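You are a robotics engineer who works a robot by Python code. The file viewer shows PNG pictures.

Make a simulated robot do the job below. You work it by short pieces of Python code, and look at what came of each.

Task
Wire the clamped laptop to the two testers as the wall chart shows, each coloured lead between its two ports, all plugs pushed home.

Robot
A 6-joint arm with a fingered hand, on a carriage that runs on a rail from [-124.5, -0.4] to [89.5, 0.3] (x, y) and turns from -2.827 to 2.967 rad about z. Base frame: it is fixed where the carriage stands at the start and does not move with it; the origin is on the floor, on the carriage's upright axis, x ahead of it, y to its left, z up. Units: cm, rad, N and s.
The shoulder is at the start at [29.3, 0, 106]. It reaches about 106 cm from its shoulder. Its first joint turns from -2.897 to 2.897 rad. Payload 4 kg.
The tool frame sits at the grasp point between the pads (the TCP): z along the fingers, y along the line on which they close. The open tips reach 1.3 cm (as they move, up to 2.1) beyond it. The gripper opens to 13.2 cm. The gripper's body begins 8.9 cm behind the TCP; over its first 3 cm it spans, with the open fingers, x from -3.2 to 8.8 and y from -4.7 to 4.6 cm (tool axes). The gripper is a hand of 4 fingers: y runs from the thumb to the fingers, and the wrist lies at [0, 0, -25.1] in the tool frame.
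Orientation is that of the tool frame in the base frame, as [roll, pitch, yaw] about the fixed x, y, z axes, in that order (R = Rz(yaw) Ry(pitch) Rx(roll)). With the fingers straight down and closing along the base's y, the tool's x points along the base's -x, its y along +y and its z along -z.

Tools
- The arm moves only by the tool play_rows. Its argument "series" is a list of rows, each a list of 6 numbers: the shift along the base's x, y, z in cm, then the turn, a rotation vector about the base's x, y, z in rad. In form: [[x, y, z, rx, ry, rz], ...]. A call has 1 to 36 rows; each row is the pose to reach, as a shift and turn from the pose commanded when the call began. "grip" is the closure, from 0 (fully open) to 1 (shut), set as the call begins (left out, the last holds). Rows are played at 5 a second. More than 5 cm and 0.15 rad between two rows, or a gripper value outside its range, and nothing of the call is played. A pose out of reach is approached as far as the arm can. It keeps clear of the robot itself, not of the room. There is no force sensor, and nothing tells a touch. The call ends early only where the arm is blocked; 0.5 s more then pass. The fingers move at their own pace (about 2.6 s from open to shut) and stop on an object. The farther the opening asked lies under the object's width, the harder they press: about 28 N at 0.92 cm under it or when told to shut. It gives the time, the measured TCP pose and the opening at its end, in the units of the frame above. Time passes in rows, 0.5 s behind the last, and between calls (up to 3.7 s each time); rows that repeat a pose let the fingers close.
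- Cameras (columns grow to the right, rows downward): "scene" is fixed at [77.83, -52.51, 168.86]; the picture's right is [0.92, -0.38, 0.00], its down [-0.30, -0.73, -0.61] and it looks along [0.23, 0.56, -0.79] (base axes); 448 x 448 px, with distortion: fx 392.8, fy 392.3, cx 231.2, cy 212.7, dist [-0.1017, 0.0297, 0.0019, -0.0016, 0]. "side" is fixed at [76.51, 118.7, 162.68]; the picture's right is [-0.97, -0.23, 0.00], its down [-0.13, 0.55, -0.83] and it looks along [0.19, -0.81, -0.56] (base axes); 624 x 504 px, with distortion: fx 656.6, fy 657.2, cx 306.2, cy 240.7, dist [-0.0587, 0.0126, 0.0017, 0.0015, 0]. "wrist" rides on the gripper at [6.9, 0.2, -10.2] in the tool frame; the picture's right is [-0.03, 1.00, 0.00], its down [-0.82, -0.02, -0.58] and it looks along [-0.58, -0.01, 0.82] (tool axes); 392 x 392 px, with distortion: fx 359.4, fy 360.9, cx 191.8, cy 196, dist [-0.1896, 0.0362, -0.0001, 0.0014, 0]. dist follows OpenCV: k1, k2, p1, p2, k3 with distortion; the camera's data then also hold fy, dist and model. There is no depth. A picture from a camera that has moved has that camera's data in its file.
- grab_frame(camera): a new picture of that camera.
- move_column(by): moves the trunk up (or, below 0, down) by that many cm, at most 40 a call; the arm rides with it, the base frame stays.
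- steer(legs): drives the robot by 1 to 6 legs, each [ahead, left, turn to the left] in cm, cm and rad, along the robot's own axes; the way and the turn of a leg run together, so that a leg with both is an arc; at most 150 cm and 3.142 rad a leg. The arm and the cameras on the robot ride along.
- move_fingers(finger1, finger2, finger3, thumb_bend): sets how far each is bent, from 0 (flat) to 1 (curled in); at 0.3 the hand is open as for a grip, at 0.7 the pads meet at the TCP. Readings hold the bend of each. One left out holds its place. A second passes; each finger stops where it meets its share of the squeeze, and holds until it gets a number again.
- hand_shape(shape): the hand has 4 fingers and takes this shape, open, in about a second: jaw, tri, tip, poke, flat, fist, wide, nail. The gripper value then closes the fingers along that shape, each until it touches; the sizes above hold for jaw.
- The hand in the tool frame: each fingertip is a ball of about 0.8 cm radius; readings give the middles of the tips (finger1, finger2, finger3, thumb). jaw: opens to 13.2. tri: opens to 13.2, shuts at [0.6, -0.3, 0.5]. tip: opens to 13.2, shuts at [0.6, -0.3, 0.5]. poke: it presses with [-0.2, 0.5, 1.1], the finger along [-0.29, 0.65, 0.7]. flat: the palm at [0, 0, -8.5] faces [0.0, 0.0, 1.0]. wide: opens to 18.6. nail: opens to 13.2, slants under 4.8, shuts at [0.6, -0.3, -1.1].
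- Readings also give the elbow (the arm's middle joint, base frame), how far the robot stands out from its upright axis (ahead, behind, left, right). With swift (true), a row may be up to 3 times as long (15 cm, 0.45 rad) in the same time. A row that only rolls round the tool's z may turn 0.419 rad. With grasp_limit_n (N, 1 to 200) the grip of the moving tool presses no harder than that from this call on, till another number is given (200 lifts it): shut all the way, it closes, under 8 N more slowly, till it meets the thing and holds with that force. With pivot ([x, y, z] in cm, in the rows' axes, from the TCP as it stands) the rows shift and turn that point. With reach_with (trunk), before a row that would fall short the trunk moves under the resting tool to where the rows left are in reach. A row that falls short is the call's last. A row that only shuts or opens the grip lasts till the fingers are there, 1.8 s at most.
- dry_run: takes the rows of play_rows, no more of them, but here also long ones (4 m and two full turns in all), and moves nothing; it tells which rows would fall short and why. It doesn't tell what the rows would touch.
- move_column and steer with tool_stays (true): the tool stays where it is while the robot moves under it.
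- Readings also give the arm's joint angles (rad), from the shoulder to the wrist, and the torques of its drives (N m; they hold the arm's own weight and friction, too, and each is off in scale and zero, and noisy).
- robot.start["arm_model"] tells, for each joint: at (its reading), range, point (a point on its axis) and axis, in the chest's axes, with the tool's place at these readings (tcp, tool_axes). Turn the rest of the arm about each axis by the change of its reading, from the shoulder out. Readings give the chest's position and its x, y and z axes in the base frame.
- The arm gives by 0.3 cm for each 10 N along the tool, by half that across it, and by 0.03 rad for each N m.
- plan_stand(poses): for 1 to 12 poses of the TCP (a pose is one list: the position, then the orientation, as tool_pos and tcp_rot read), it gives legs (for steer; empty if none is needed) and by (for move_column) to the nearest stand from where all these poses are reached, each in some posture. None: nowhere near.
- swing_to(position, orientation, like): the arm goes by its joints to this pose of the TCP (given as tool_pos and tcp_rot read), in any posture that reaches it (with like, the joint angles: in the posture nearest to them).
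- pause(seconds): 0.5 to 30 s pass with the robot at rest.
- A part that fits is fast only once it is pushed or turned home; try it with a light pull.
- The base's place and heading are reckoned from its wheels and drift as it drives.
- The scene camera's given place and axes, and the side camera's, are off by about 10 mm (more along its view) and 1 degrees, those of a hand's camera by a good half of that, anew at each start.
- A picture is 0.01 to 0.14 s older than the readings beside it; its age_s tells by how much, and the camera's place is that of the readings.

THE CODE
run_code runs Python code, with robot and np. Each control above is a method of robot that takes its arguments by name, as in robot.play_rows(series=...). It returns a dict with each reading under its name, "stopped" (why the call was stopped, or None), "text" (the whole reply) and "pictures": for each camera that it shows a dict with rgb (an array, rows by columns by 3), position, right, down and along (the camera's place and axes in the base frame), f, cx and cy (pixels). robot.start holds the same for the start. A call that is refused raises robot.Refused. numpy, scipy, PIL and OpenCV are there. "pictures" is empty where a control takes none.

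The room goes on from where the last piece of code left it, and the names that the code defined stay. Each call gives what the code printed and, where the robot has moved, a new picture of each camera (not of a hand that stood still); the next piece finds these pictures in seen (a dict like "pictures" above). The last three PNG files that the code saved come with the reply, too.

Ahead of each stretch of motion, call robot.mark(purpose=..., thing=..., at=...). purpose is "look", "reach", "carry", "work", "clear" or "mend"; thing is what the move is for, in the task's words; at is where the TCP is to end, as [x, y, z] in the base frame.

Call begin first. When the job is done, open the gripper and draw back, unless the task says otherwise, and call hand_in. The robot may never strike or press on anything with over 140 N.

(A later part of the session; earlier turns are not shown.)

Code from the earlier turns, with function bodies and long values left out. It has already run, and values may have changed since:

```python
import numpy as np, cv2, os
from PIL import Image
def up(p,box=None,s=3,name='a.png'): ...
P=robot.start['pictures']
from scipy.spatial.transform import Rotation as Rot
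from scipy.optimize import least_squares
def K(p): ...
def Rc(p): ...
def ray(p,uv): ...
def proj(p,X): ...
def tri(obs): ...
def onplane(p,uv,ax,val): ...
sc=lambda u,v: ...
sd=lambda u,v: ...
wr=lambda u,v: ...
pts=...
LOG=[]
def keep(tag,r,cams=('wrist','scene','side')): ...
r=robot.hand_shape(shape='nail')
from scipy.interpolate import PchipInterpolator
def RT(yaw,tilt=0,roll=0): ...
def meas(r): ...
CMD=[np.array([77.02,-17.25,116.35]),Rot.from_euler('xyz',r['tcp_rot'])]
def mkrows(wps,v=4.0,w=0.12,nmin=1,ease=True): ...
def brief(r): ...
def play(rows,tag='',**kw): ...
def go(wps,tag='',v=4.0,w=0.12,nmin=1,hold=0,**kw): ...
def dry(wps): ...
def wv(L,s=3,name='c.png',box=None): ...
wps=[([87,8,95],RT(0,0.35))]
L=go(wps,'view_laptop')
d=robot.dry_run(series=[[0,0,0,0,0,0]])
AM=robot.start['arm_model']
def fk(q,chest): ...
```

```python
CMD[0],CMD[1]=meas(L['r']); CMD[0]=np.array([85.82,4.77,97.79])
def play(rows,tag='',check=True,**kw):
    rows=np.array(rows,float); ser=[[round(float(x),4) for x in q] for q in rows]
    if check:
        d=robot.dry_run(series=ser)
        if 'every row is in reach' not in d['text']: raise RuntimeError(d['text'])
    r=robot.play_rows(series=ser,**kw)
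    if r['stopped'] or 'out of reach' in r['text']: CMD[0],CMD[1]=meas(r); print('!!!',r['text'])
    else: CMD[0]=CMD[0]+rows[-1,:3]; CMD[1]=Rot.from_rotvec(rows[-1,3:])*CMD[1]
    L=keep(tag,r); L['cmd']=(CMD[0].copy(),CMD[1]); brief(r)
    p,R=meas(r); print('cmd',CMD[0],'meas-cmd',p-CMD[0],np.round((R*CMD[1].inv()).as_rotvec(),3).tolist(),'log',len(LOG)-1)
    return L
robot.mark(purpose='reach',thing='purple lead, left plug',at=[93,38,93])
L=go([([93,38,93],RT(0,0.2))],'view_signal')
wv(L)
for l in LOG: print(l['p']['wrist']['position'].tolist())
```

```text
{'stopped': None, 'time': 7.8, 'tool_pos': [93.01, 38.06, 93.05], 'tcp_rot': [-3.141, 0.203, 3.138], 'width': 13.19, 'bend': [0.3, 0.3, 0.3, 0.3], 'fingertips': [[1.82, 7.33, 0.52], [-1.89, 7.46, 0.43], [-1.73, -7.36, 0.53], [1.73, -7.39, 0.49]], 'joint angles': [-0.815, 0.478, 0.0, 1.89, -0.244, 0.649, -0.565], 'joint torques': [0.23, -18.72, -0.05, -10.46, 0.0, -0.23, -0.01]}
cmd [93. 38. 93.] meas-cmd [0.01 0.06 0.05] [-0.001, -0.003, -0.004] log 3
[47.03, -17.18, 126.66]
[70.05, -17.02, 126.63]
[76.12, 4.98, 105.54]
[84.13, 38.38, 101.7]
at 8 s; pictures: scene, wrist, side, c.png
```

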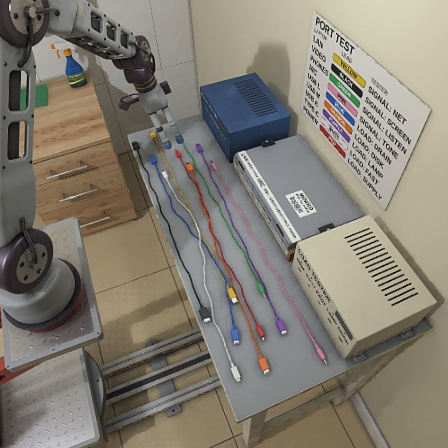

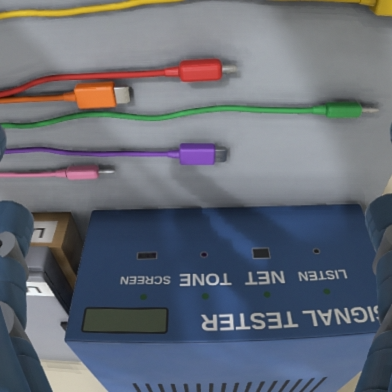

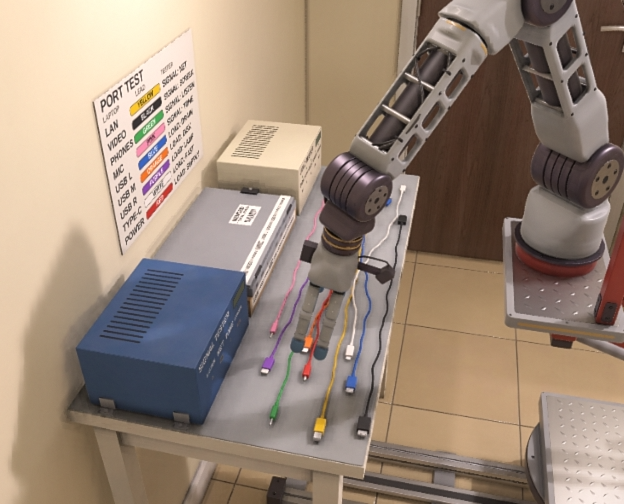

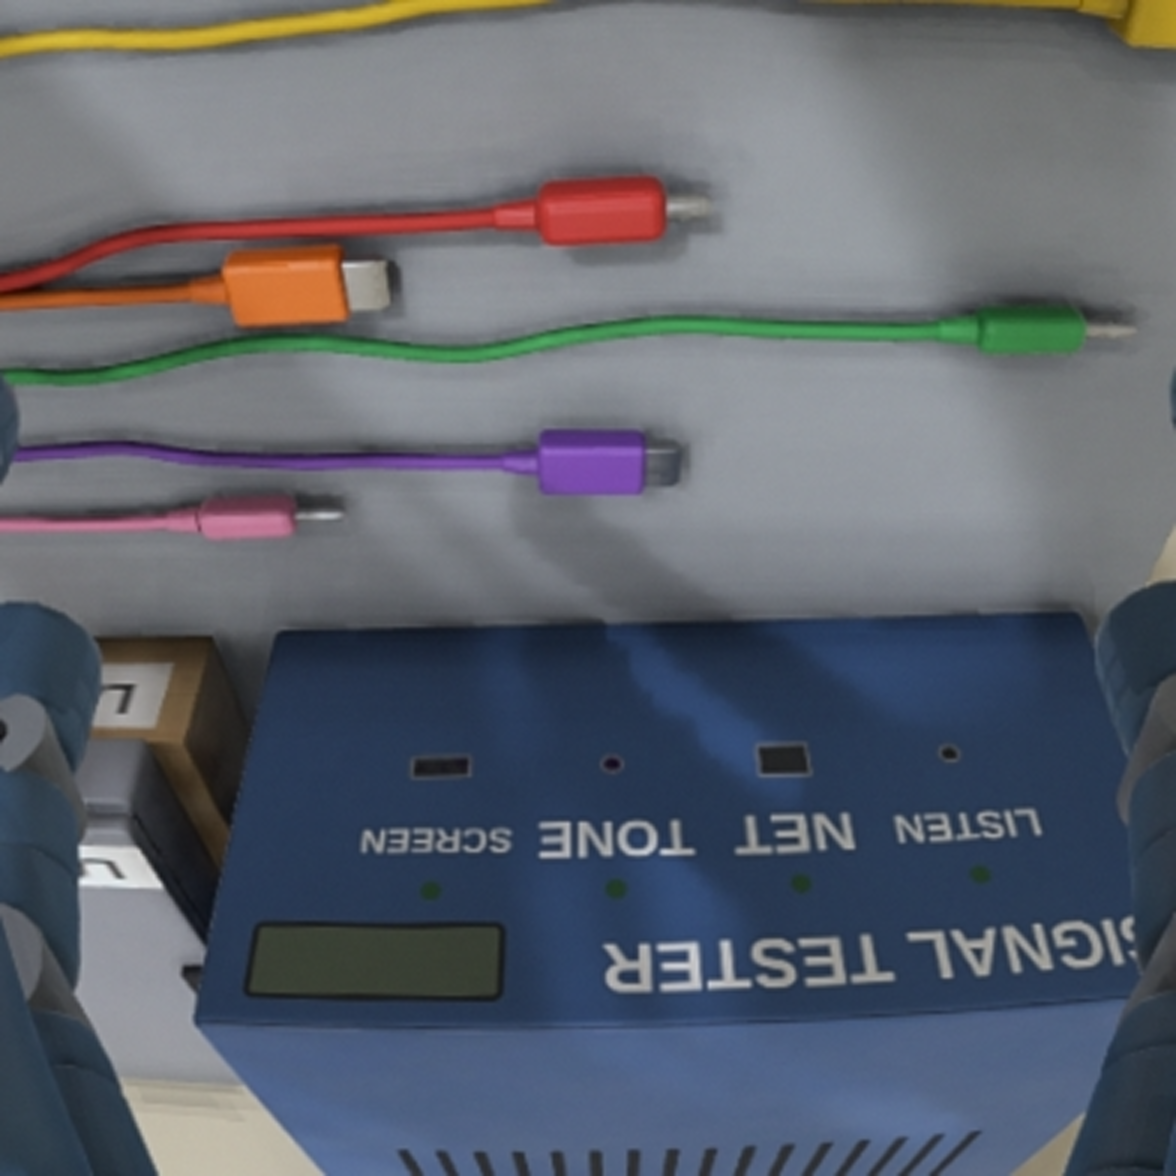

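```python
print(onplane(L['p']['wrist'],wr(592,462),2,79.6))
robot.mark(purpose='reach',thing='purple lead, left plug',at=[102.5,36.8,85])
L=go([([99,37.3,89.5],RT(1.1,0.05)),([102.5,36.8,85],RT(np.pi/2,0))],'hover_purple',grip=0.76)
wv(L)
up(L['p']['side'],(220,230,360,400),7,'b.png')
up(L['p']['scene'],(150,80,250,180),8,'a.png')
```

```text
[102.83  38.35  79.6 ]
{'stopped': None, 'time': 11.5, 'tool_pos': [102.07, 36.8, 85.14], 'tcp_rot': [-3.119, -0.002, -1.572], 'width': 2.94, 'bend': [0.65, 0.65, 0.68, 0.51], 'fingertips': [[1.82, 2.38, -1.1], [-1.81, 2.3, -1.1], [-1.96, -1.97, -1.1], [1.72, -2.31, -1.05]], 'joint angles': [-0.639, 0.759, 0.0, 1.597, -0.019, 0.768, -2.487], 'joint torques': [5.01, -24.14, -0.22, -19.86, -1.03, -2.84, -0.18]}
cmd [102.5  36.8  85. ] meas-cmd [-0.43  0.    0.14] [-0.002, -0.023, -0.001] log 4
at 11 s; pictures: scene, wrist, side, c.png, b.png, a.png
```

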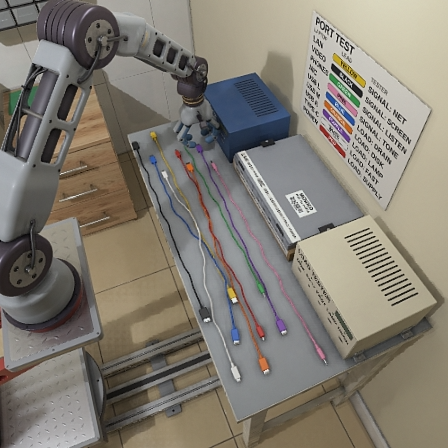

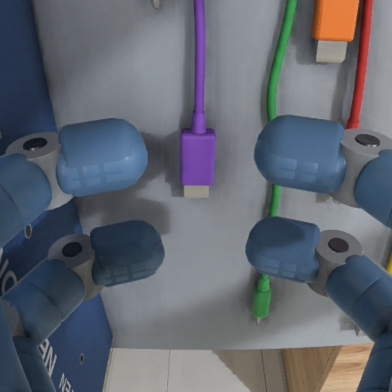

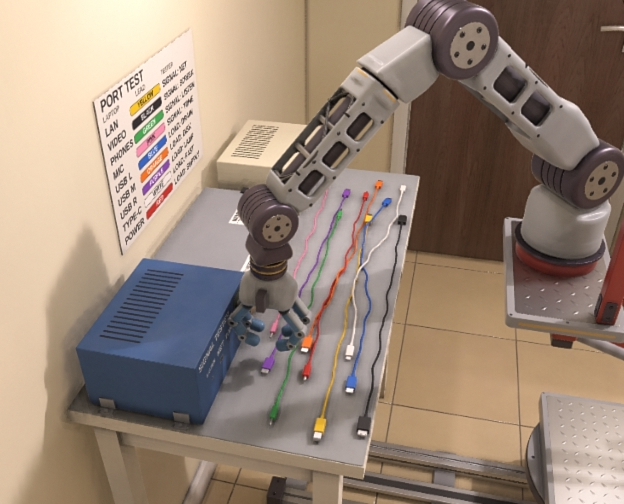

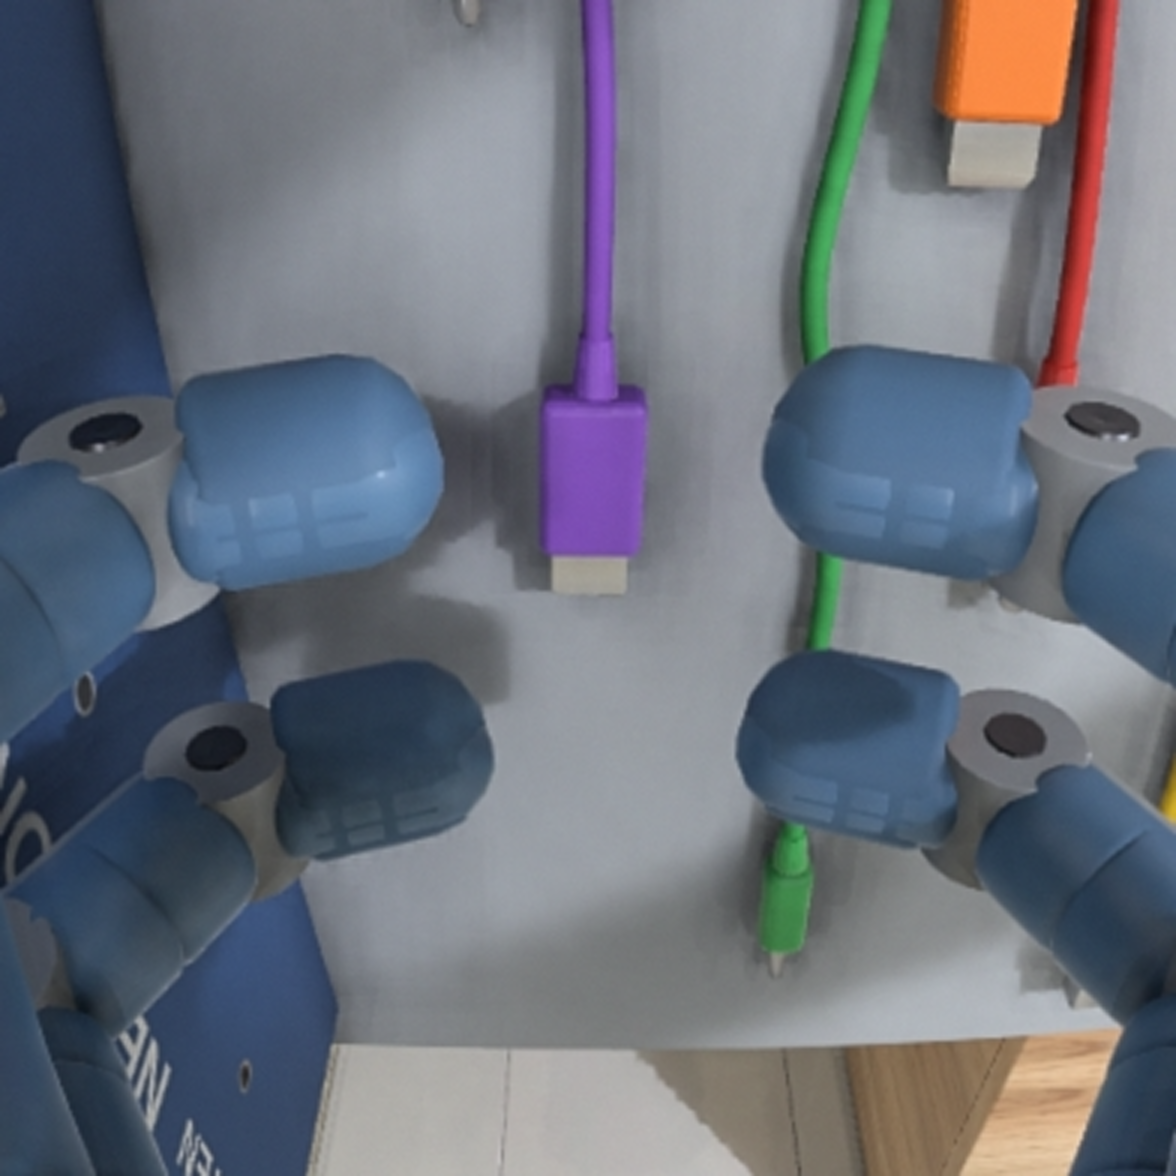

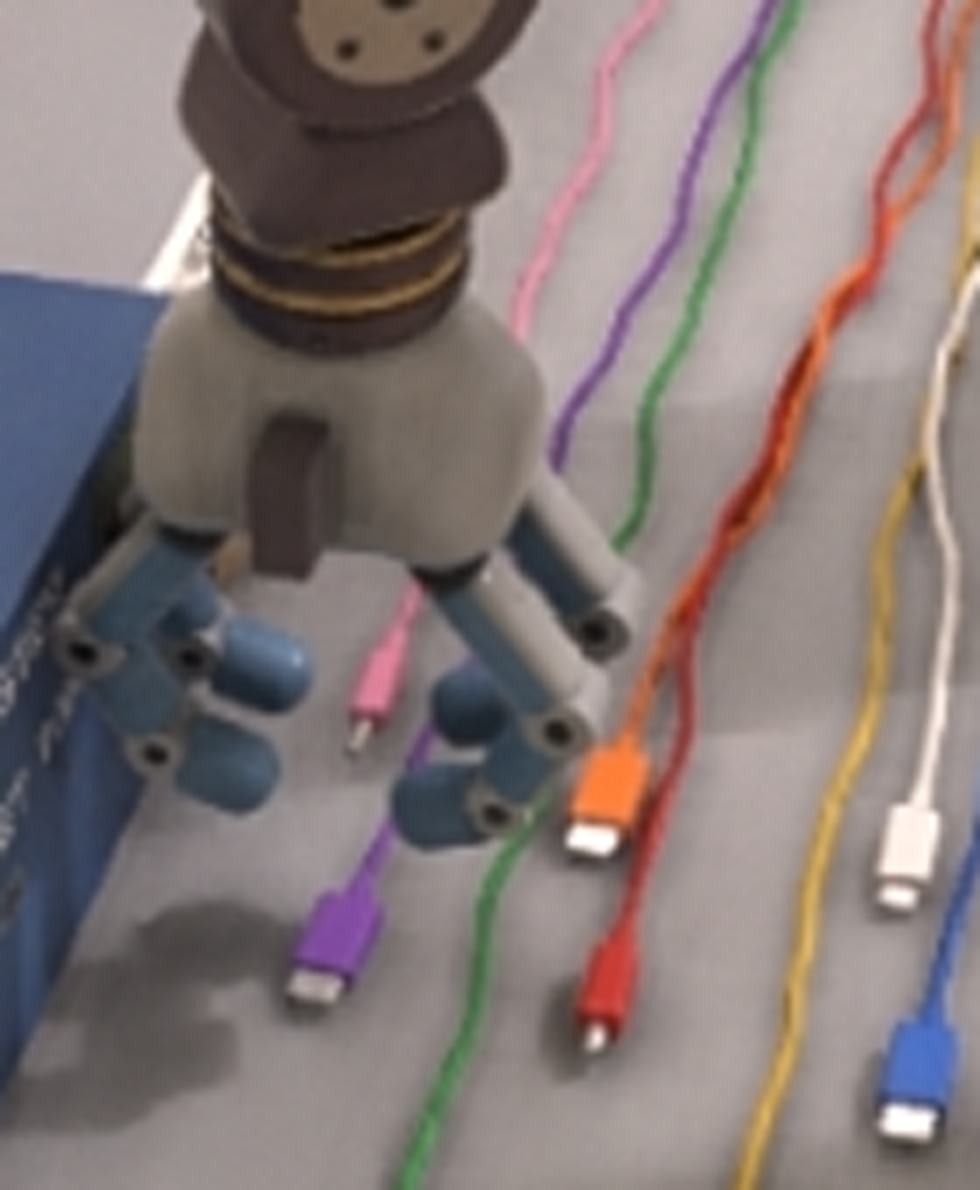

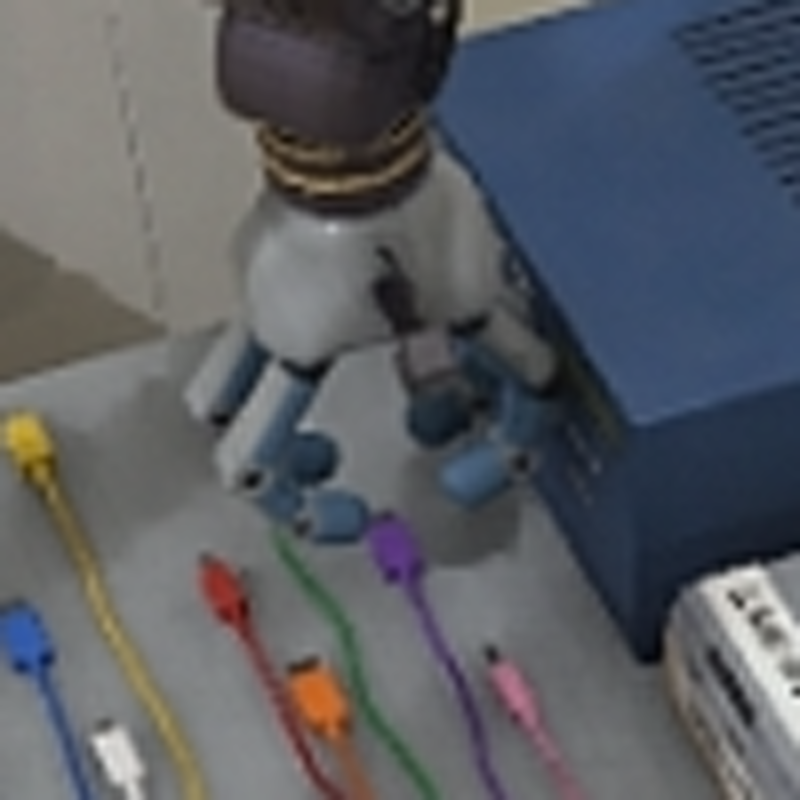

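```python
robot.mark(purpose='mend',thing='knuckle off the signal tester; jaw shape for the purple plug',at=[100,36.6,85.5])
L=go([([100,36.6,85.5],RT(np.pi/2,0))],'back',nmin=2)
r=robot.hand_shape(shape='jaw'); brief(r)
L=keep('jaw_open',r)
robot.mark(purpose='reach',thing='purple lead, left plug',at=[100.5,36.5,84])
L=go([([100.5,36.5,84],RT(np.pi/2,0))],'jaw_pre',nmin=9,grip=0.78)
wv(L)
up(L['p']['side'],(220,230,360,400),7,'b.png')
wv(LOG[-2],3,'a.png')
```

```text
{'stopped': None, 'time': 13.0, 'tool_pos': [99.98, 36.66, 85.54], 'tcp_rot': [3.14, 0.001, -1.572], 'width': 3.18, 'bend': [0.65, 0.65, 0.65, 0.5], 'fingertips': [[1.82, 2.38, -1.1], [-1.81, 2.3, -1.1], [-1.79, -2.41, -1.13], [1.8, -2.32, -1.12]], 'joint angles': [-0.653, 0.728, 0.0, 1.648, 0.003, 0.768, -2.489], 'joint torques': [-0.23, -23.35, -0.08, -10.2, -0.06, -0.12, 0.07]}
cmd [100.   36.6  85.5] meas-cmd [-0.02  0.06  0.04] [0.001, 0.002, -0.001] log 5
{'stopped': None, 'time': 13.9, 'tool_pos': [99.98, 36.67, 85.54], 'tcp_rot': [3.14, 0.001, -1.572], 'width': 12.48, 'bend': [0.31, 0.31, 0.31, 0.33], 'fingertips': [[1.82, 7.3, 0.65], [-1.76, 7.38, 0.66], [-1.8, -7.37, 0.59], [1.82, -7.24, 0.45]], 'joint angles': [-0.653, 0.728, 0.0, 1.648, 0.003, 0.768, -2.489], 'joint torques': [-0.19, -23.15, -0.4, -10.45, 0.03, -0.08, 0.01]}
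{'stopped': None, 'time': 18.0, 'tool_pos': [100.33, 36.61, 83.91], 'tcp_rot': [3.14, 0.001, -1.572], 'width': 2.87, 'bend': [0.61, 0.61, 0.61, 0.62], 'fingertips': [[1.85, 2.21, 0.49], [-1.83, 2.15, 0.45], [-1.78, -2.29, 0.52], [1.75, -2.19, 0.56]], 'joint angles': [-0.646, 0.756, 0.0, 1.641, 0.003, 0.745, -2.496], 'joint torques': [0.0, -23.08, -0.13, -10.38, 0.01, -0.12, 0.01]}
cmd [100.5  36.5  84. ] meas-cmd [-0.17  0.11 -0.09] [0.001, 0.002, -0.001] log 7
at 18 s; pictures: scene, wrist, side, c.png, b.png, a.png
```

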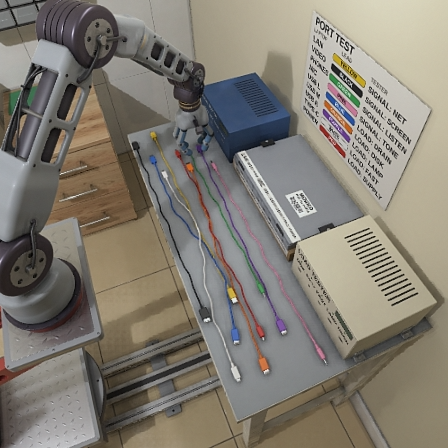

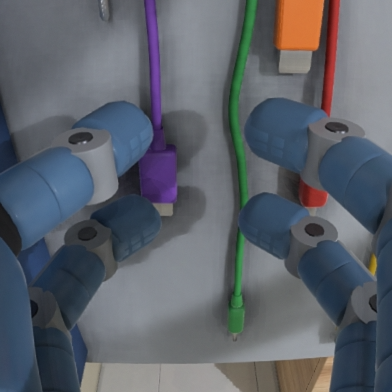

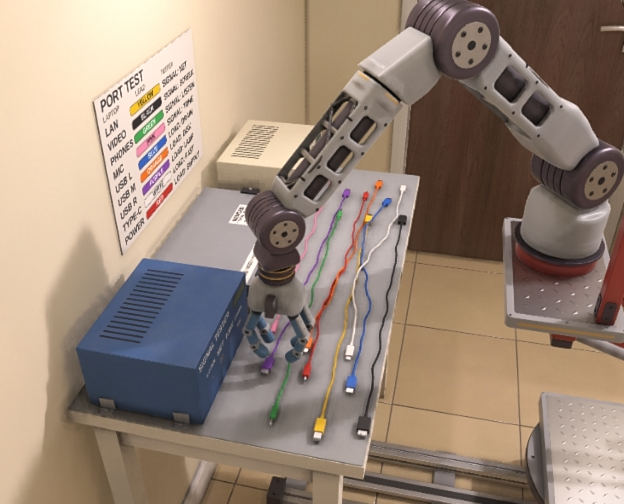

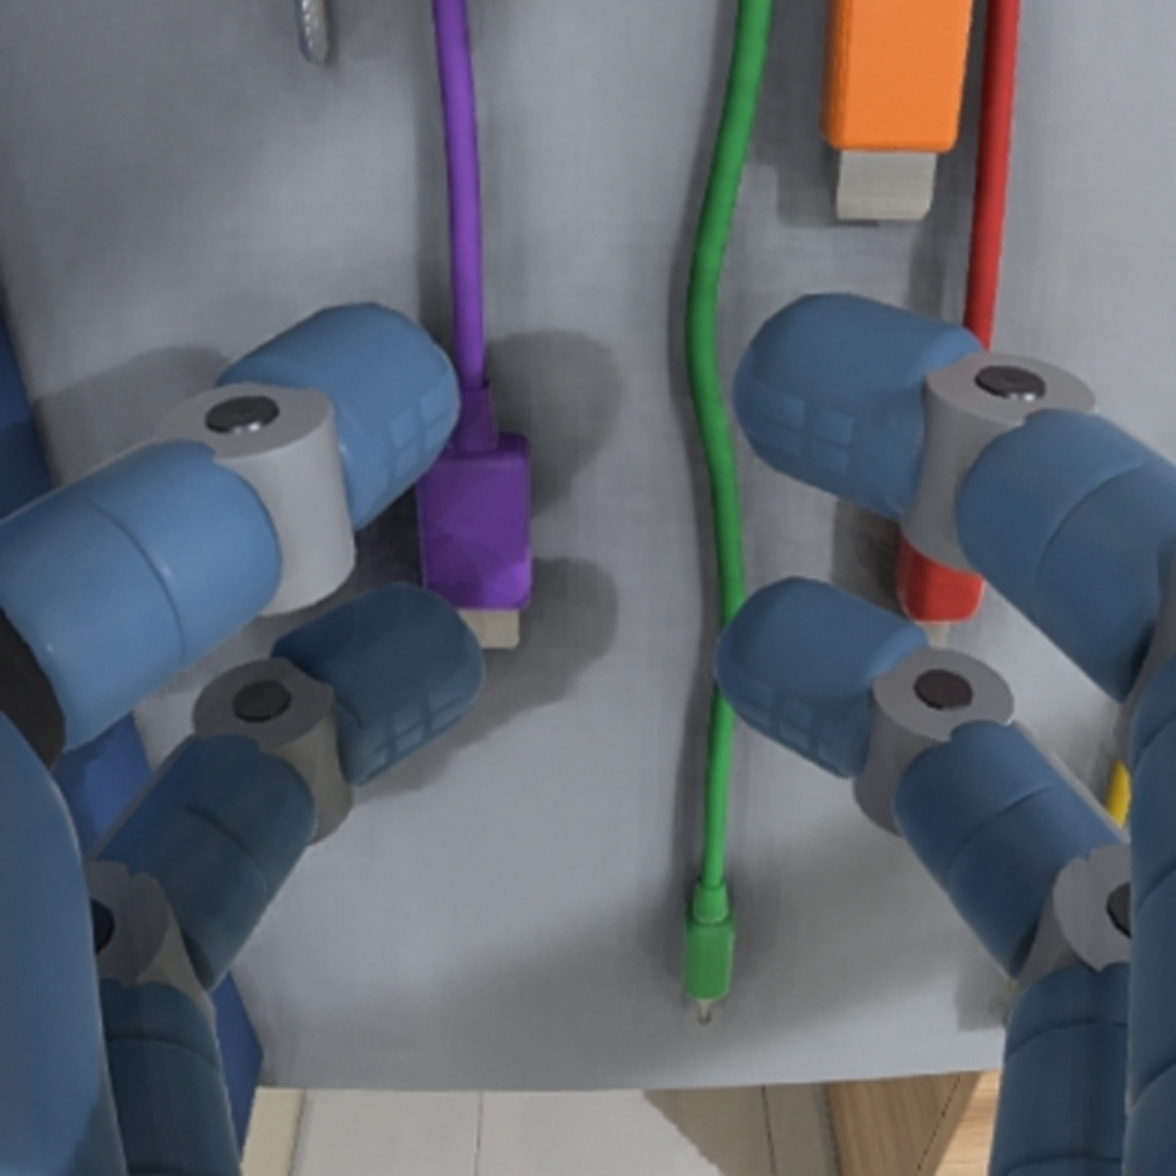

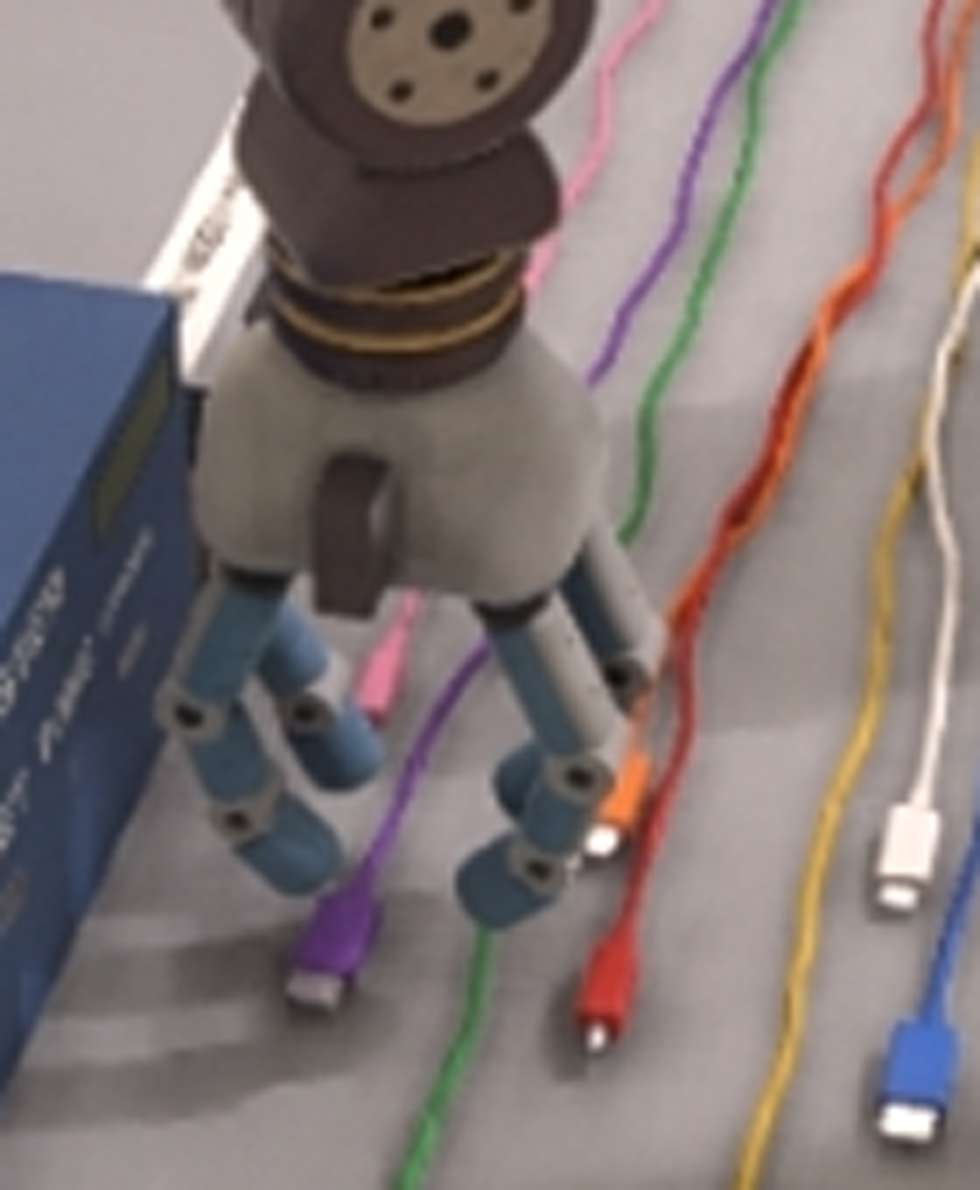

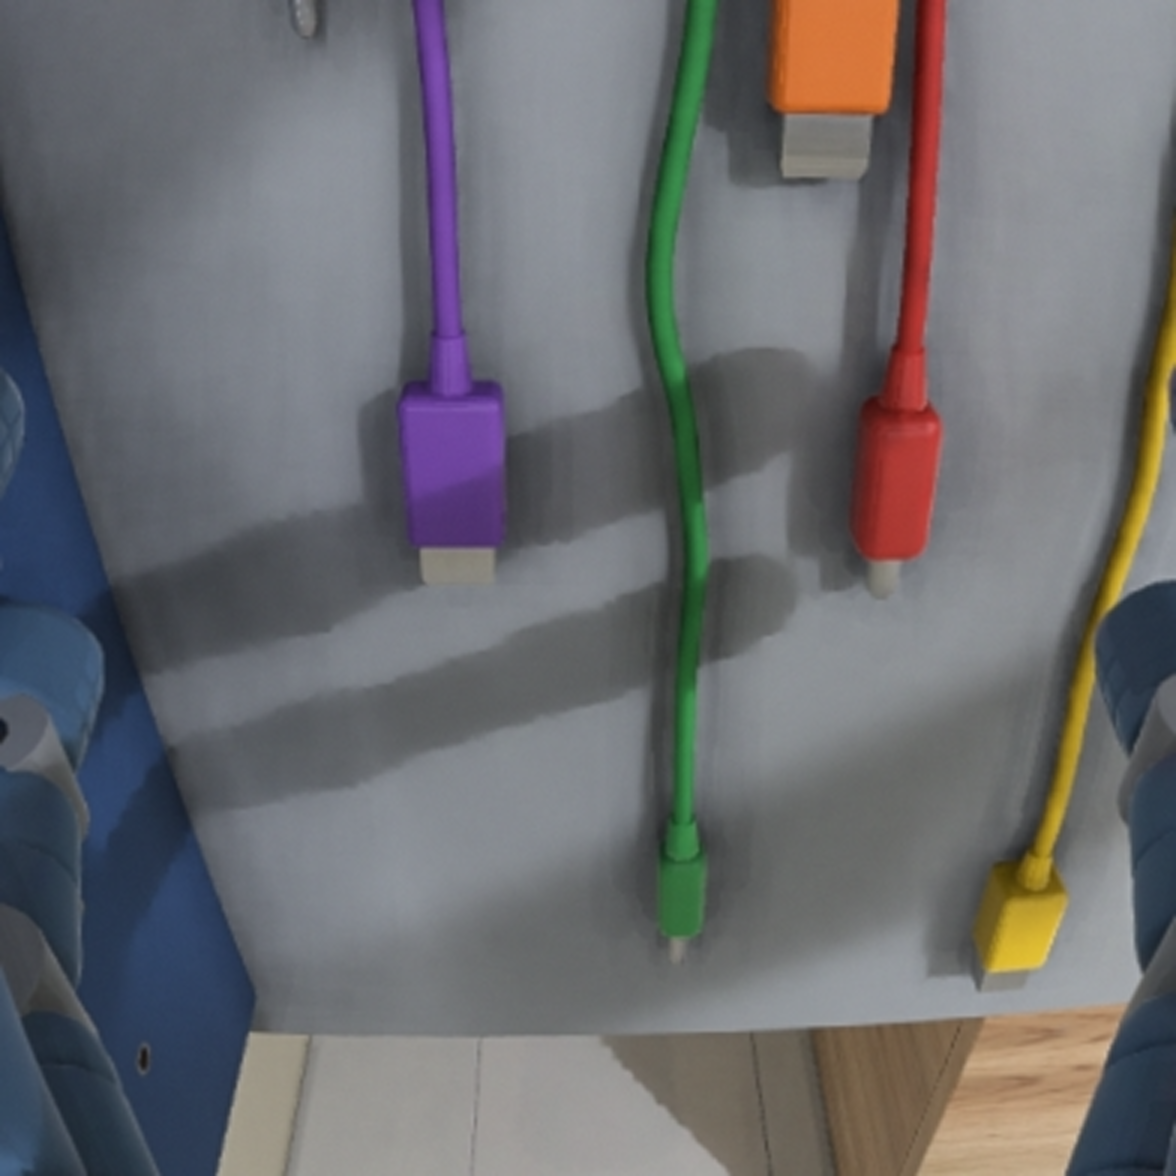

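```python
np.set_printoptions(precision=3,suppress=True,linewidth=170)
for l in LOG:
    pm,Rm=meas(l['r']); w=l['p']['wrist']
    pf,Rf=fk(l['r']['joint angles'],np.array(l['r']['chest position']))
    s=''
    if 'cmd' in l: s=l['cmd'][1].inv().apply(w['position']-l['cmd'][0])
    print(l['tag'],'meas',Rm.inv().apply(w['position']-pm),'fk',Rf.inv().apply(w['position']-pf),'cmd',s,(Rf.inv()*Rot.from_matrix(Rc(w).T)).as_rotvec(),(Rm.inv()*Rot.from_matrix(Rc(w).T)).as_rotvec(),l['r']['chest position'])
def crops(items,s=8,half=24,name='a.png',cols=3):
    tiles=[]
    for im,(u,v),lab in items:
        u0=int(round(u))-half;v0=int(round(v))-half
        pad=cv2.copyMakeBorder(im,60,60,60,60,cv2.BORDER_CONSTANT)
        t=cv2.resize(pad[v0+60:v0+60+2*half,u0+60:u0+60+2*half],None,fx=s,fy=s,interpolation=cv2.INTER_CUBIC)
        cv2.drawMarker(t,(int((u-u0+.5)*s),int((v-v0+.5)*s)),(255,0,0),cv2.MARKER_CROSS,12,1)
        cv2.putText(t,lab,(3,14),0,.5,(255,255,0),1); tiles.append(t)
    while len(tiles)%cols: tiles.append(tiles[0]*0)
    Image.fromarray(np.vstack([np.hstack(tiles[i:i+cols]) for i in range(0,len(tiles),cols)])).save(name)
def blob(im,uv,hw=6,hh=4,it=3):
    g=cv2.cvtColor(im,cv2.COLOR_RGB2GRAY).astype(float);u,v=uv
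    for _ in range(it):
        u0,v0=int(round(u)),int(round(v));W=g[v0-hh:v0+hh+1,u0-hw:u0+hw+1]
        bg=np.median(np.r_[W[0],W[-1],W[:,0],W[:,-1]]);w=np.clip((bg-W)/(bg-W.min()+1e-6)-.3,0,.5)
        yy,xx=np.mgrid[v0-hh:v0+hh+1,u0-hw:u0+hw+1];u=(w*xx).sum()/w.sum();v=(w*yy).sum()/w.sum()
    return (u,v)
wv(LOG[5],3,'c.png')
```

```text
start meas [  6.94    0.222 -10.327] fk [  6.951   0.238 -10.221] cmd  [-0.478 -0.49   1.54 ] [-0.478 -0.489  1.541] [29.27, -0.04, 106.08]
drive meas [  7.01    0.272 -10.267] fk [  7.031   0.318 -10.301] cmd  [-0.479 -0.489  1.54 ] [-0.478 -0.488  1.54 ] [52.37, 0.04, 105.97]
view_laptop meas [  7.029   0.218 -10.256] fk [  7.107   0.224 -10.33 ] cmd [  6.606  -3.02  -13.632] [-0.478 -0.489  1.542] [-0.48  -0.49   1.541] [52.36, 0.04, 105.98]
view_signal meas [  6.955   0.282 -10.263] fk [  7.152   0.326 -10.281] cmd [  6.965   0.38  -10.289] [-0.478 -0.492  1.539] [-0.478 -0.491  1.541] [52.36, 0.04, 105.98]
hover_purple meas [  7.001   0.3   -10.235] fk [  6.941   0.336 -10.21 ] cmd [  6.98   0.97 -10.38] [-0.475 -0.49   1.54 ] [-0.477 -0.492  1.54 ] [52.18, 0.08, 106.05]
back meas [  6.71    0.128 -10.177] fk [  6.693   0.09  -10.23 ] cmd [  6.66   0.14 -10.21] [-0.477 -0.493  1.541] [-0.477 -0.491  1.542] [52.24, 0.09, 105.96]
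jaw_open meas [  6.72    0.118 -10.187] fk [  6.693   0.09  -10.25 ] cmd  [-0.477 -0.493  1.541] [-0.477 -0.491  1.542] [52.25, 0.09, 105.95]
jaw_pre meas [  6.85    0.108 -10.247] fk [  6.735   0.233 -10.175] cmd [  6.75   0.27 -10.15] [-0.476 -0.489  1.541] [-0.476 -0.49   1.542] [52.25, 0.09, 105.95]
at 18 s; pictures: c.png
```

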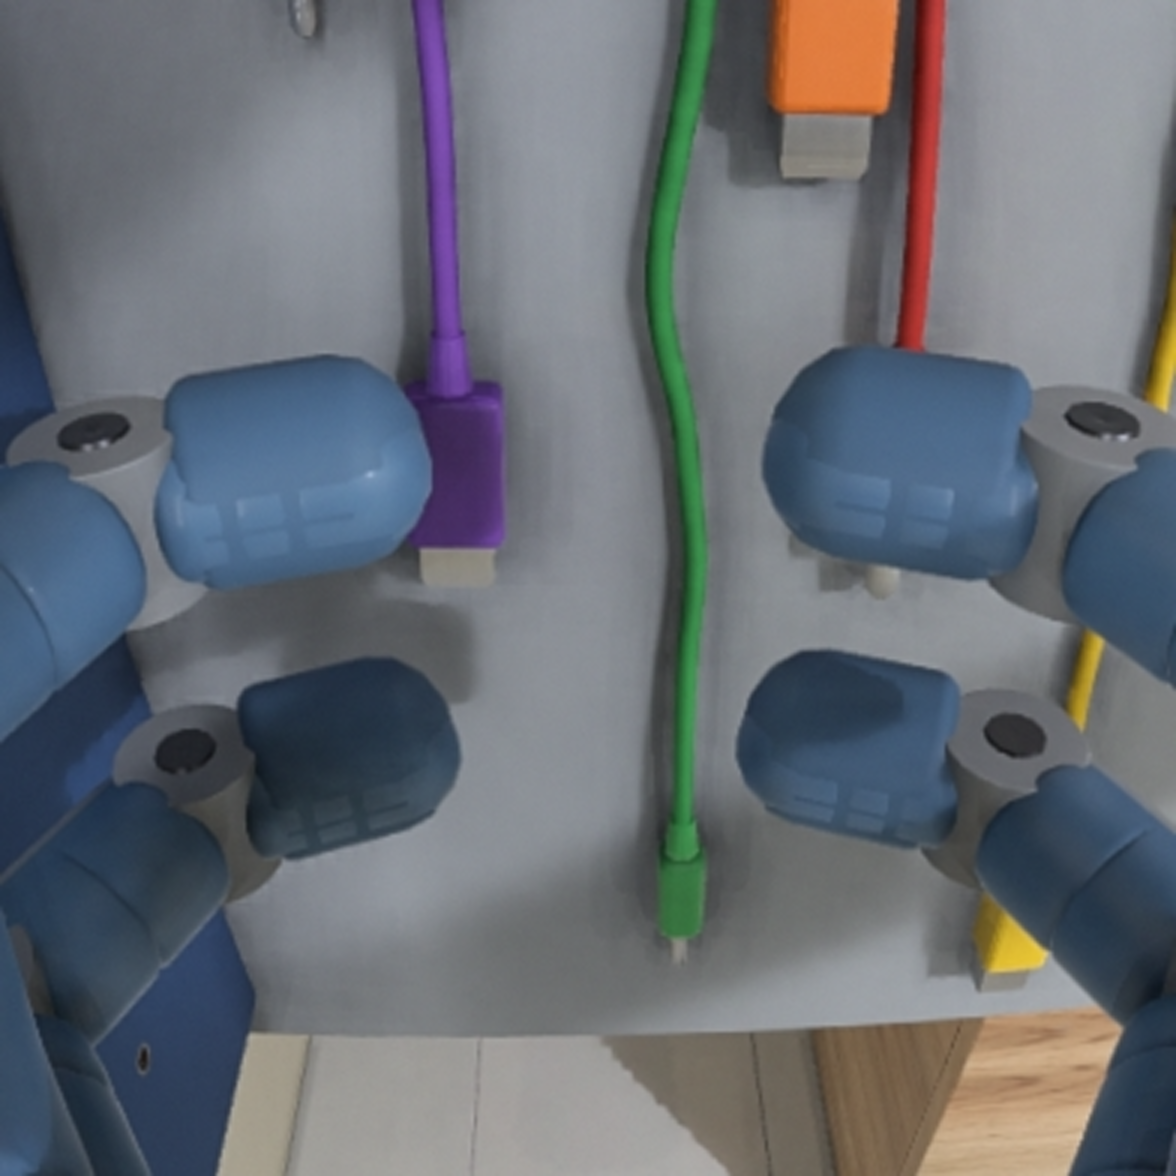

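```python
OBS=[]  # (name, view, uv, sigma); view = log index (wrist) or 'scene'/'side'
def W(i): return LOG[i]['p']['wrist']
def add(name,i,u,v,sig=0.7,b=None):
    uv=wr(u,v) if isinstance(i,int) else (sc(u,v) if i=='scene' else sd(u,v))
    if b: uv=blob(W(i)['rgb'],uv,*b); sig=0.3
    OBS.append((name,i,np.array(uv),sig))
for n,a,b_ in [('DRAIN',(354,992),(286,741)),('LAMP',(422,993),(371,741)),('FAST',(491,993),(458,740)),('SUPPLY',(561,992),(546,739)),('DISK',(631,991),(634,737))]:
    add(n,0,*a,b=(6,3)); add(n,1,*b_,b=(6,3))
for n,a,b_ in [('ledDRAIN',(346,1040),(271,792)),('ledLAMP',(417,1042),(361,793)),('ledFAST',(489,1042),(452,792)),('ledSUPPLY',(561,1041),(544,791)),('ledDISK',(633,1040),(637,789))]:
    add(n,0,*a,b=(4,2)); add(n,1,*b_,b=(4,2))
for n,a,b_,c in [('POWER',(766,987),(804,733),(290,700)),('TYPEC',(820,985),(872,730),(388,699)),('USBR',(873,982),(938,728),(489,697)),('USBM',(925,979),(1002,725),(591,696)),('USBL',(977,975),(1066,722),(694,694)),('MIC',(1027,971),None,(796,692)),('PHONES',(1076,967),None,(895,689)),('VIDEO',None,None,(992,686))]:
    if a: add(n,0,*a,b=(5,2))
    if b_: add(n,1,*b_,b=(6,2))
    add(n,2,*c,b=(9,4))
for n,a in [('SCREEN',(441,767)),('TONE',(612,764)),('NET',(783,760)),('LISTEN',(949,753))]: add(n,3,*a,sig=.5)
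add('LISTEN',4,245,1077,.5);add('LISTEN',5,144,1057,.5);add('TONE',4,85,693,.5)
add('sigBotFL',3,1078,613);add('sigBotFL',4,340,1015,1.5);add('sigBotFL',5,257,997,1.5);add('sigBotFL',7,263,1050,1.5);add('sigBotFL','side',430,1212)
add('sigBotFR',3,279,632);add('sigBotFR','scene',362,487);add('sigBotFR','side',566,912)
add('sigTopFR',3,196,1021);add('sigTopFR','scene',356,399);add('sigTopFR','side',556,757)
for k in ['tabFR','loadTopFL','loadTopFR','loadBotFR','tabFL','sigTopFL','sigTopBL','loadTopBR']:
    for c,uv in zip(['scene','side',0],pts[k]):
        if uv: OBS.append((k,c,np.array(uv),0.7))
add('tabFR',1,108,229);add('loadTopFL',1,709,843);add('loadTopFR',1,198,845);add('loadBotFR',1,252,683);add('loadTopBR',1,281,1064)
add('loadBotFL',0,673,931);add('loadBotFL',1,689,677);add('loadBotFL',2,166,594)
add('loadTopFL',2,98,884)
add('woodBotR',0,707,932);add('woodBotR',1,727,677);add('woodBotR',2,224,597)
add('woodBotL',2,1130,578);add('woodBotL',3,212,637)
add('screwR',0,713,1104);add('screwR',1,738,905);add('screwR',2,277,882);add('screwR','side',571,506);add('screwR','scene',655,686,1.5)
add('screwL',2,1075,864);add('screwL','scene',474,431)
for n,uv in dict(whiteR=(301,291),orangeR=(305,417),pinkR=(289,629),purpleR=(452,544),redR=(453,458),blueR=(478,350),blackR=(645,246),yellowR=(690,412),greenR=(657,537)).items():
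    add(n,1,*uv,sig=.6)
    for c,q in zip(['scene','side',0],pts[n]): OBS.append((n,c,np.array(q),0.7))
for n in ['blackL','yellowL','greenL','blueL','whiteL','redL','orangeL','purpleL','pinkL']:
    for c,q in zip(['scene','side'],pts[n]): OBS.append((n,c,np.array(q),0.7))
add('redL',3,602,211);add('redL',5,897,477);add('greenL',3,1030,329);add('greenL',4,787,908);add('greenL',5,683,893);add('greenL',7,709,956)
add('purpleL',3,592,462);add('purpleL',4,594,471);add('purpleL',5,453,465);add('purpleL',7,474,523);add('orangeL',3,286,286);add('pinkL',3,247,517);add('yellowL',5,1021,916)
add('purTipA',4,553,593,.4);add('purTipA',5,423,583,.4);add('purTipA',3,678,484,1);add('purTipB',4,625,593,.4);add('purTipB',5,493,583,.4);add('purTipB',7,517,647,.4);add('purTipB',3,680,452,1)
add('orTipA',4,950,186,.4);add('orTipA',5,782,177,.4);add('orTipA',7,838,219,.4);add('orTipB',4,1033,186,.6);add('orTipB',5,865,177,.6);add('orTipB',7,929,219,.6)
add('pinkTip',3,341,514);add('pinkTip',4,468,18);add('pinkTip',5,305,30);add('pinkTip',7,315,55)
add('greenTip',3,1133,330);add('greenTip',4,775,971);add('greenTip',5,678,959);add('greenTip',7,704,1019)
def adj(p,d,local=True):
    q=dict(p);R=Rc(p).T
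    R2=R@Rot.from_rotvec(d[3:]).as_matrix()
    q['position']=np.array(p['position'])+R@d[:3];q['right'],q['down'],q['along']=R2.T
    return q
def BA(OBS,spos=0.08,srot=0.0015,verbose=True):
    names=sorted({o[0] for o in OBS if sum(x[0]==o[0] for x in OBS)>1});views=sorted({o[1] for o in OBS if isinstance(o[1],int)})
    ob=[o for o in OBS if o[0] in names]
    base=lambda v:(W(v) if isinstance(v,int) else P[v])
    X0=np.array([tri([(base(o[1]),o[2]) for o in ob if o[0]==n])[0] for n in names])
    allv=views+['scene','side'];G={v:([names.index(o[0]) for o in ob if o[1]==v],np.array([o[2] for o in ob if o[1]==v]),np.array([o[3] for o in ob if o[1]==v])) for v in allv}
    def unpack(x): return x[:6],x[6:12],x[12:18],x[18:18+6*len(views)].reshape(-1,6),x[18+6*len(views):].reshape(-1,3)
    def cams(x):
        he,a,b,dv,X=unpack(x);C={'scene':adj(P['scene'],a),'side':adj(P['side'],b)}
        for v,d in zip(views,dv): C[v]=adj(adj(W(v),d),he)
        return C
    def res(x):
        he,a,b,dv,X=unpack(x);C=cams(x);r=[]
        for v in allv:
            i,uv,s=G[v]; r.append(((proj(C[v],X[i])-uv)/s[:,None]).ravel())
        r+=[he/np.array([.5]*3+[.01]*3),a/np.array([1.2]*3+[.02]*3),b/np.array([1.2]*3+[.02]*3),(dv/np.array([spos]*3+[srot]*3)).ravel()]
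        return np.concatenate(r)
    x0=np.r_[np.zeros(18+6*len(views)),X0.ravel()]
    S=least_squares(res,x0,loss='soft_l1',f_scale=1.5,x_scale='jac');he,a,b,dv,X=unpack(S.x);C=cams(S.x)
    cov=np.linalg.inv(S.jac.T@S.jac);sdv=np.sqrt(np.diag(cov))
    if verbose:
        print('cost',S.cost,len(S.fun)-len(S.x));print('he',he,'+-',sdv[:6]);print('scene',a,'side',b)
        for v,d in zip(views,dv): print(v,Rc(W(v)).T@d[:3],d[3:])
        for o in ob:
            e=proj(C[o[1]],X[names.index(o[0])])[0]-o[2]
            if np.linalg.norm(e)/o[3]>2.5: print('out',o[0],o[1],e)
    return he,C,dict(zip(names,X))
HE,C,XW=BA(OBS)
for k,v in XW.items(): print(k,v)
```

```text
cost 48.96524755035564 191
he [-0.227  0.103  0.248  0.002  0.004 -0.002] +- [0.109 0.297 0.3   0.003 0.003 0.003]
scene [-0.757  0.516  2.049  0.002 -0.013  0.007] side [ 1.242 -0.301  0.202  0.005 -0.01   0.005]
0 [ 0.019  0.013 -0.   ] [-0.     0.001  0.   ]
1 [-0.041 -0.038  0.017] [ 0.    -0.001  0.001]
2 [ 0.033  0.01  -0.021] [ 0.    -0.    -0.001]
3 [-0.003  0.006 -0.016] [ 0.     0.001 -0.001]
4 [ 0.075  0.126 -0.067] [-0.    -0.     0.001]
5 [-0.081 -0.082  0.038] [ 0.  0. -0.]
7 [ 0.002 -0.017  0.036] [-0. -0. -0.]
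out loadTopFR scene [ 0.469 -4.452]
out screwL scene [-0.403 -2.414]
DISK [108.721 -14.996  85.279]
DRAIN [108.765 -33.45   85.278]
FAST [108.89  -24.238  85.163]
LAMP [108.748 -28.833  85.301]
LISTEN [108.502  47.82   85.333]
MIC [108.976  12.045  85.072]
PHONES [108.775  15.617  85.183]
POWER [108.731  -6.08   85.264]
SUPPLY [108.778 -19.612  85.257]
TONE [108.506  38.625  85.367]
TYPEC [108.717  -2.462  85.261]
USBL [108.752   8.379  85.211]
USBM [108.726   4.734  85.232]
USBR [108.731   1.13   85.249]
blackL [83.52  47.742 80.846]
blackR [ 84.617 -14.518  80.499]
blueL [87.055 39.324 80.591]
blueR [ 89.181 -22.027  80.644]
greenL [98.117 48.602 80.716]
greenR [ 99.466 -13.646  80.573]
greenTip [98.097 51.264 80.536]
ledDISK [108.741 -15.016  89.001]
ledDRAIN [108.759 -33.42   88.999]
ledFAST [108.785 -24.216  88.978]
ledLAMP [108.799 -28.819  88.93 ]
ledSUPPLY [108.933 -19.624  88.851]
loadBotFL [108.682 -11.818  80.475]
loadBotFR [108.793 -36.487  80.579]
loadTopBR [128.712 -36.39   92.522]
loadTopFL [109.036 -11.79   92.375]
loadTopFR [108.662 -36.272  92.648]
orTipA [97.241 33.775 80.755]
orTipB [96.102 33.731 80.836]
orangeL [96.638 31.498 80.672]
orangeR [ 92.313 -30.545  80.574]
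pinkL [103.651  28.902  80.629]
pinkR [104.828 -33.425  80.704]
pinkTip [103.538  31.623  80.741]
purTipA [102.793  40.43   80.691]
purTipB [101.601  40.398  80.768]
purpleL [102.099  38.224  80.595]
purpleR [ 99.646 -24.071  80.637]
redL [95.041 38.519 80.777]
redR [ 94.687 -23.613  80.739]
screwL [119.743  25.873  87.646]
screwR [119.818  -9.027  87.649]
sigBotFL [108.636  53.315  80.228]
sigBotFR [108.779  28.59   80.254]
sigTopBL [128.448  53.453  92.461]
sigTopFL [108.66   53.321  92.362]
sigTopFR [108.588  28.643  92.54 ]
tabFL [82.264 55.176 79.73 ]
tabFR [ 82.813 -38.534  79.9  ]
whiteL [88.693 31.737 80.511]
whiteR [ 86.073 -29.771  80.636]
woodBotL [108.958  26.366  80.241]
woodBotR [108.962  -9.546  80.396]
yellowL [90.296 49.831 80.883]
yellowR [ 92.277 -12.387  81.233]
at 18 s; pictures: none, as the robot has not moved
```

```python
# nominal camera in tool, averaged over readings
def camtool_nom():
    ps=[];Rs=[]
    for l in LOG:
        pm,Rm=meas(l['r']);w=l['p']['wrist'];ps.append(Rm.inv().apply(w['position']-pm));Rs.append((Rm.inv()*Rot.from_matrix(Rc(w).T)).as_rotvec())
    return np.mean(ps,0),Rot.from_rotvec(np.mean(Rs,0))
CT0p,CT0R=camtool_nom();print(CT0p,CT0R.as_matrix().T)
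def mkcam(p,R):
    q={k:W(0)[k] for k in ('f','fy','cx','cy','dist')};q['position']=np.array(p,float);q['right'],q['down'],q['along']=R.as_matrix().T;return q
CT=adj(mkcam(CT0p,CT0R),HE);print(CT['position'])
def canvas(im,box=None,s=3):
    box=box or (0,0,im.shape[1],im.shape[0])
    t=cv2.resize(im[box[1]:box[3],box[0]:box[2]],None,fx=s,fy=s,interpolation=cv2.INTER_CUBIC).copy()
    T=lambda uv:(np.atleast_2d(uv)-box[:2]+.5)*s-.5
    return t,T
def poly(t,uv,col=(255,0,0),closed=True):
    cv2.polylines(t,[np.round(uv*16).astype(np.int32)],closed,col,1,cv2.LINE_AA,4)
def ball(cam,c,r=.8):
    c=np.array(c,float);d=c-cam['position'];d/=np.linalg.norm(d);a=np.cross(d,[0,1,.1]);a/=np.linalg.norm(a);b=np.cross(d,a);th=np.linspace(0,2*np.pi,40)
    return proj(cam,c+r*(np.outer(np.cos(th),a)+np.outer(np.sin(th),b)))
for i,nm,yy,zz in [(7,'a.png',2.2,.5),(5,'b.png',2.36,-1.11)]:
    t,T=canvas(W(i)['rgb'])
    for x in (1.8,-1.8):
        for y in (yy,-yy): poly(t,T(ball(CT,[x,y,zz])))
    Image.fromarray(t).save(nm)
for uv,x in [((242,413),2.8),((1010,381),2.8),((263,700),-.8),((944,689),-.8),((98,925),-.8),((1122,908),-.8)]: print('jaw',onplane(CT,wr(*uv),0,x))
for uv,x in [((93,431),2.8),((1102,419),2.8),((186,749),-.8),((1015,734),-.8)]: print('nail',onplane(CT,wr(*uv),0,x))
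pm,Rm=meas(LOG[7]['r'])
sv=lambda u,v:((u+.5)/7-.5+220,(v+.5)/7-.5+230)
for uv in [(188,714),(238,820),(580,777),(538,869),(245,575),(510,607),(300,860),(492,893)]:
    X=onplane(C['side'],sv(*uv),1,pm[1]+2.8);print('side',Rm.inv().apply(X-pm))
```

```text
[  6.902   0.206 -10.245] [[-0.026  1.     0.   ]
 [-0.816 -0.021 -0.578]
 [-0.577 -0.015  0.816]]
[  6.68   -0.027 -10.102]
jaw [ 2.8   -2.944 -1.913]
jaw [ 2.8    3.749 -1.538]
jaw [-0.8   -3.555 -1.451]
jaw [-0.8    3.78  -1.477]
jaw [-0.8   -4.407 -4.482]
jaw [-0.8    4.619 -4.496]
nail [ 2.8   -4.229 -2.129]
nail [ 2.8    4.311 -2.279]
nail [-0.8   -4.21  -2.217]
nail [-0.8    4.34  -2.217]
side [-2.81  -4.859 -4.446]
side [-2.806 -3.788 -1.208]
side [-2.799  4.884 -4.384]
side [-2.797  3.792 -1.177]
side [-2.813 -3.148 -9.122]
side [-2.805  3.287 -9.35 ]
side [-2.803 -2.255 -0.198]
side [-2.797  2.616 -0.132]
at 18 s; pictures: a.png, b.png
```

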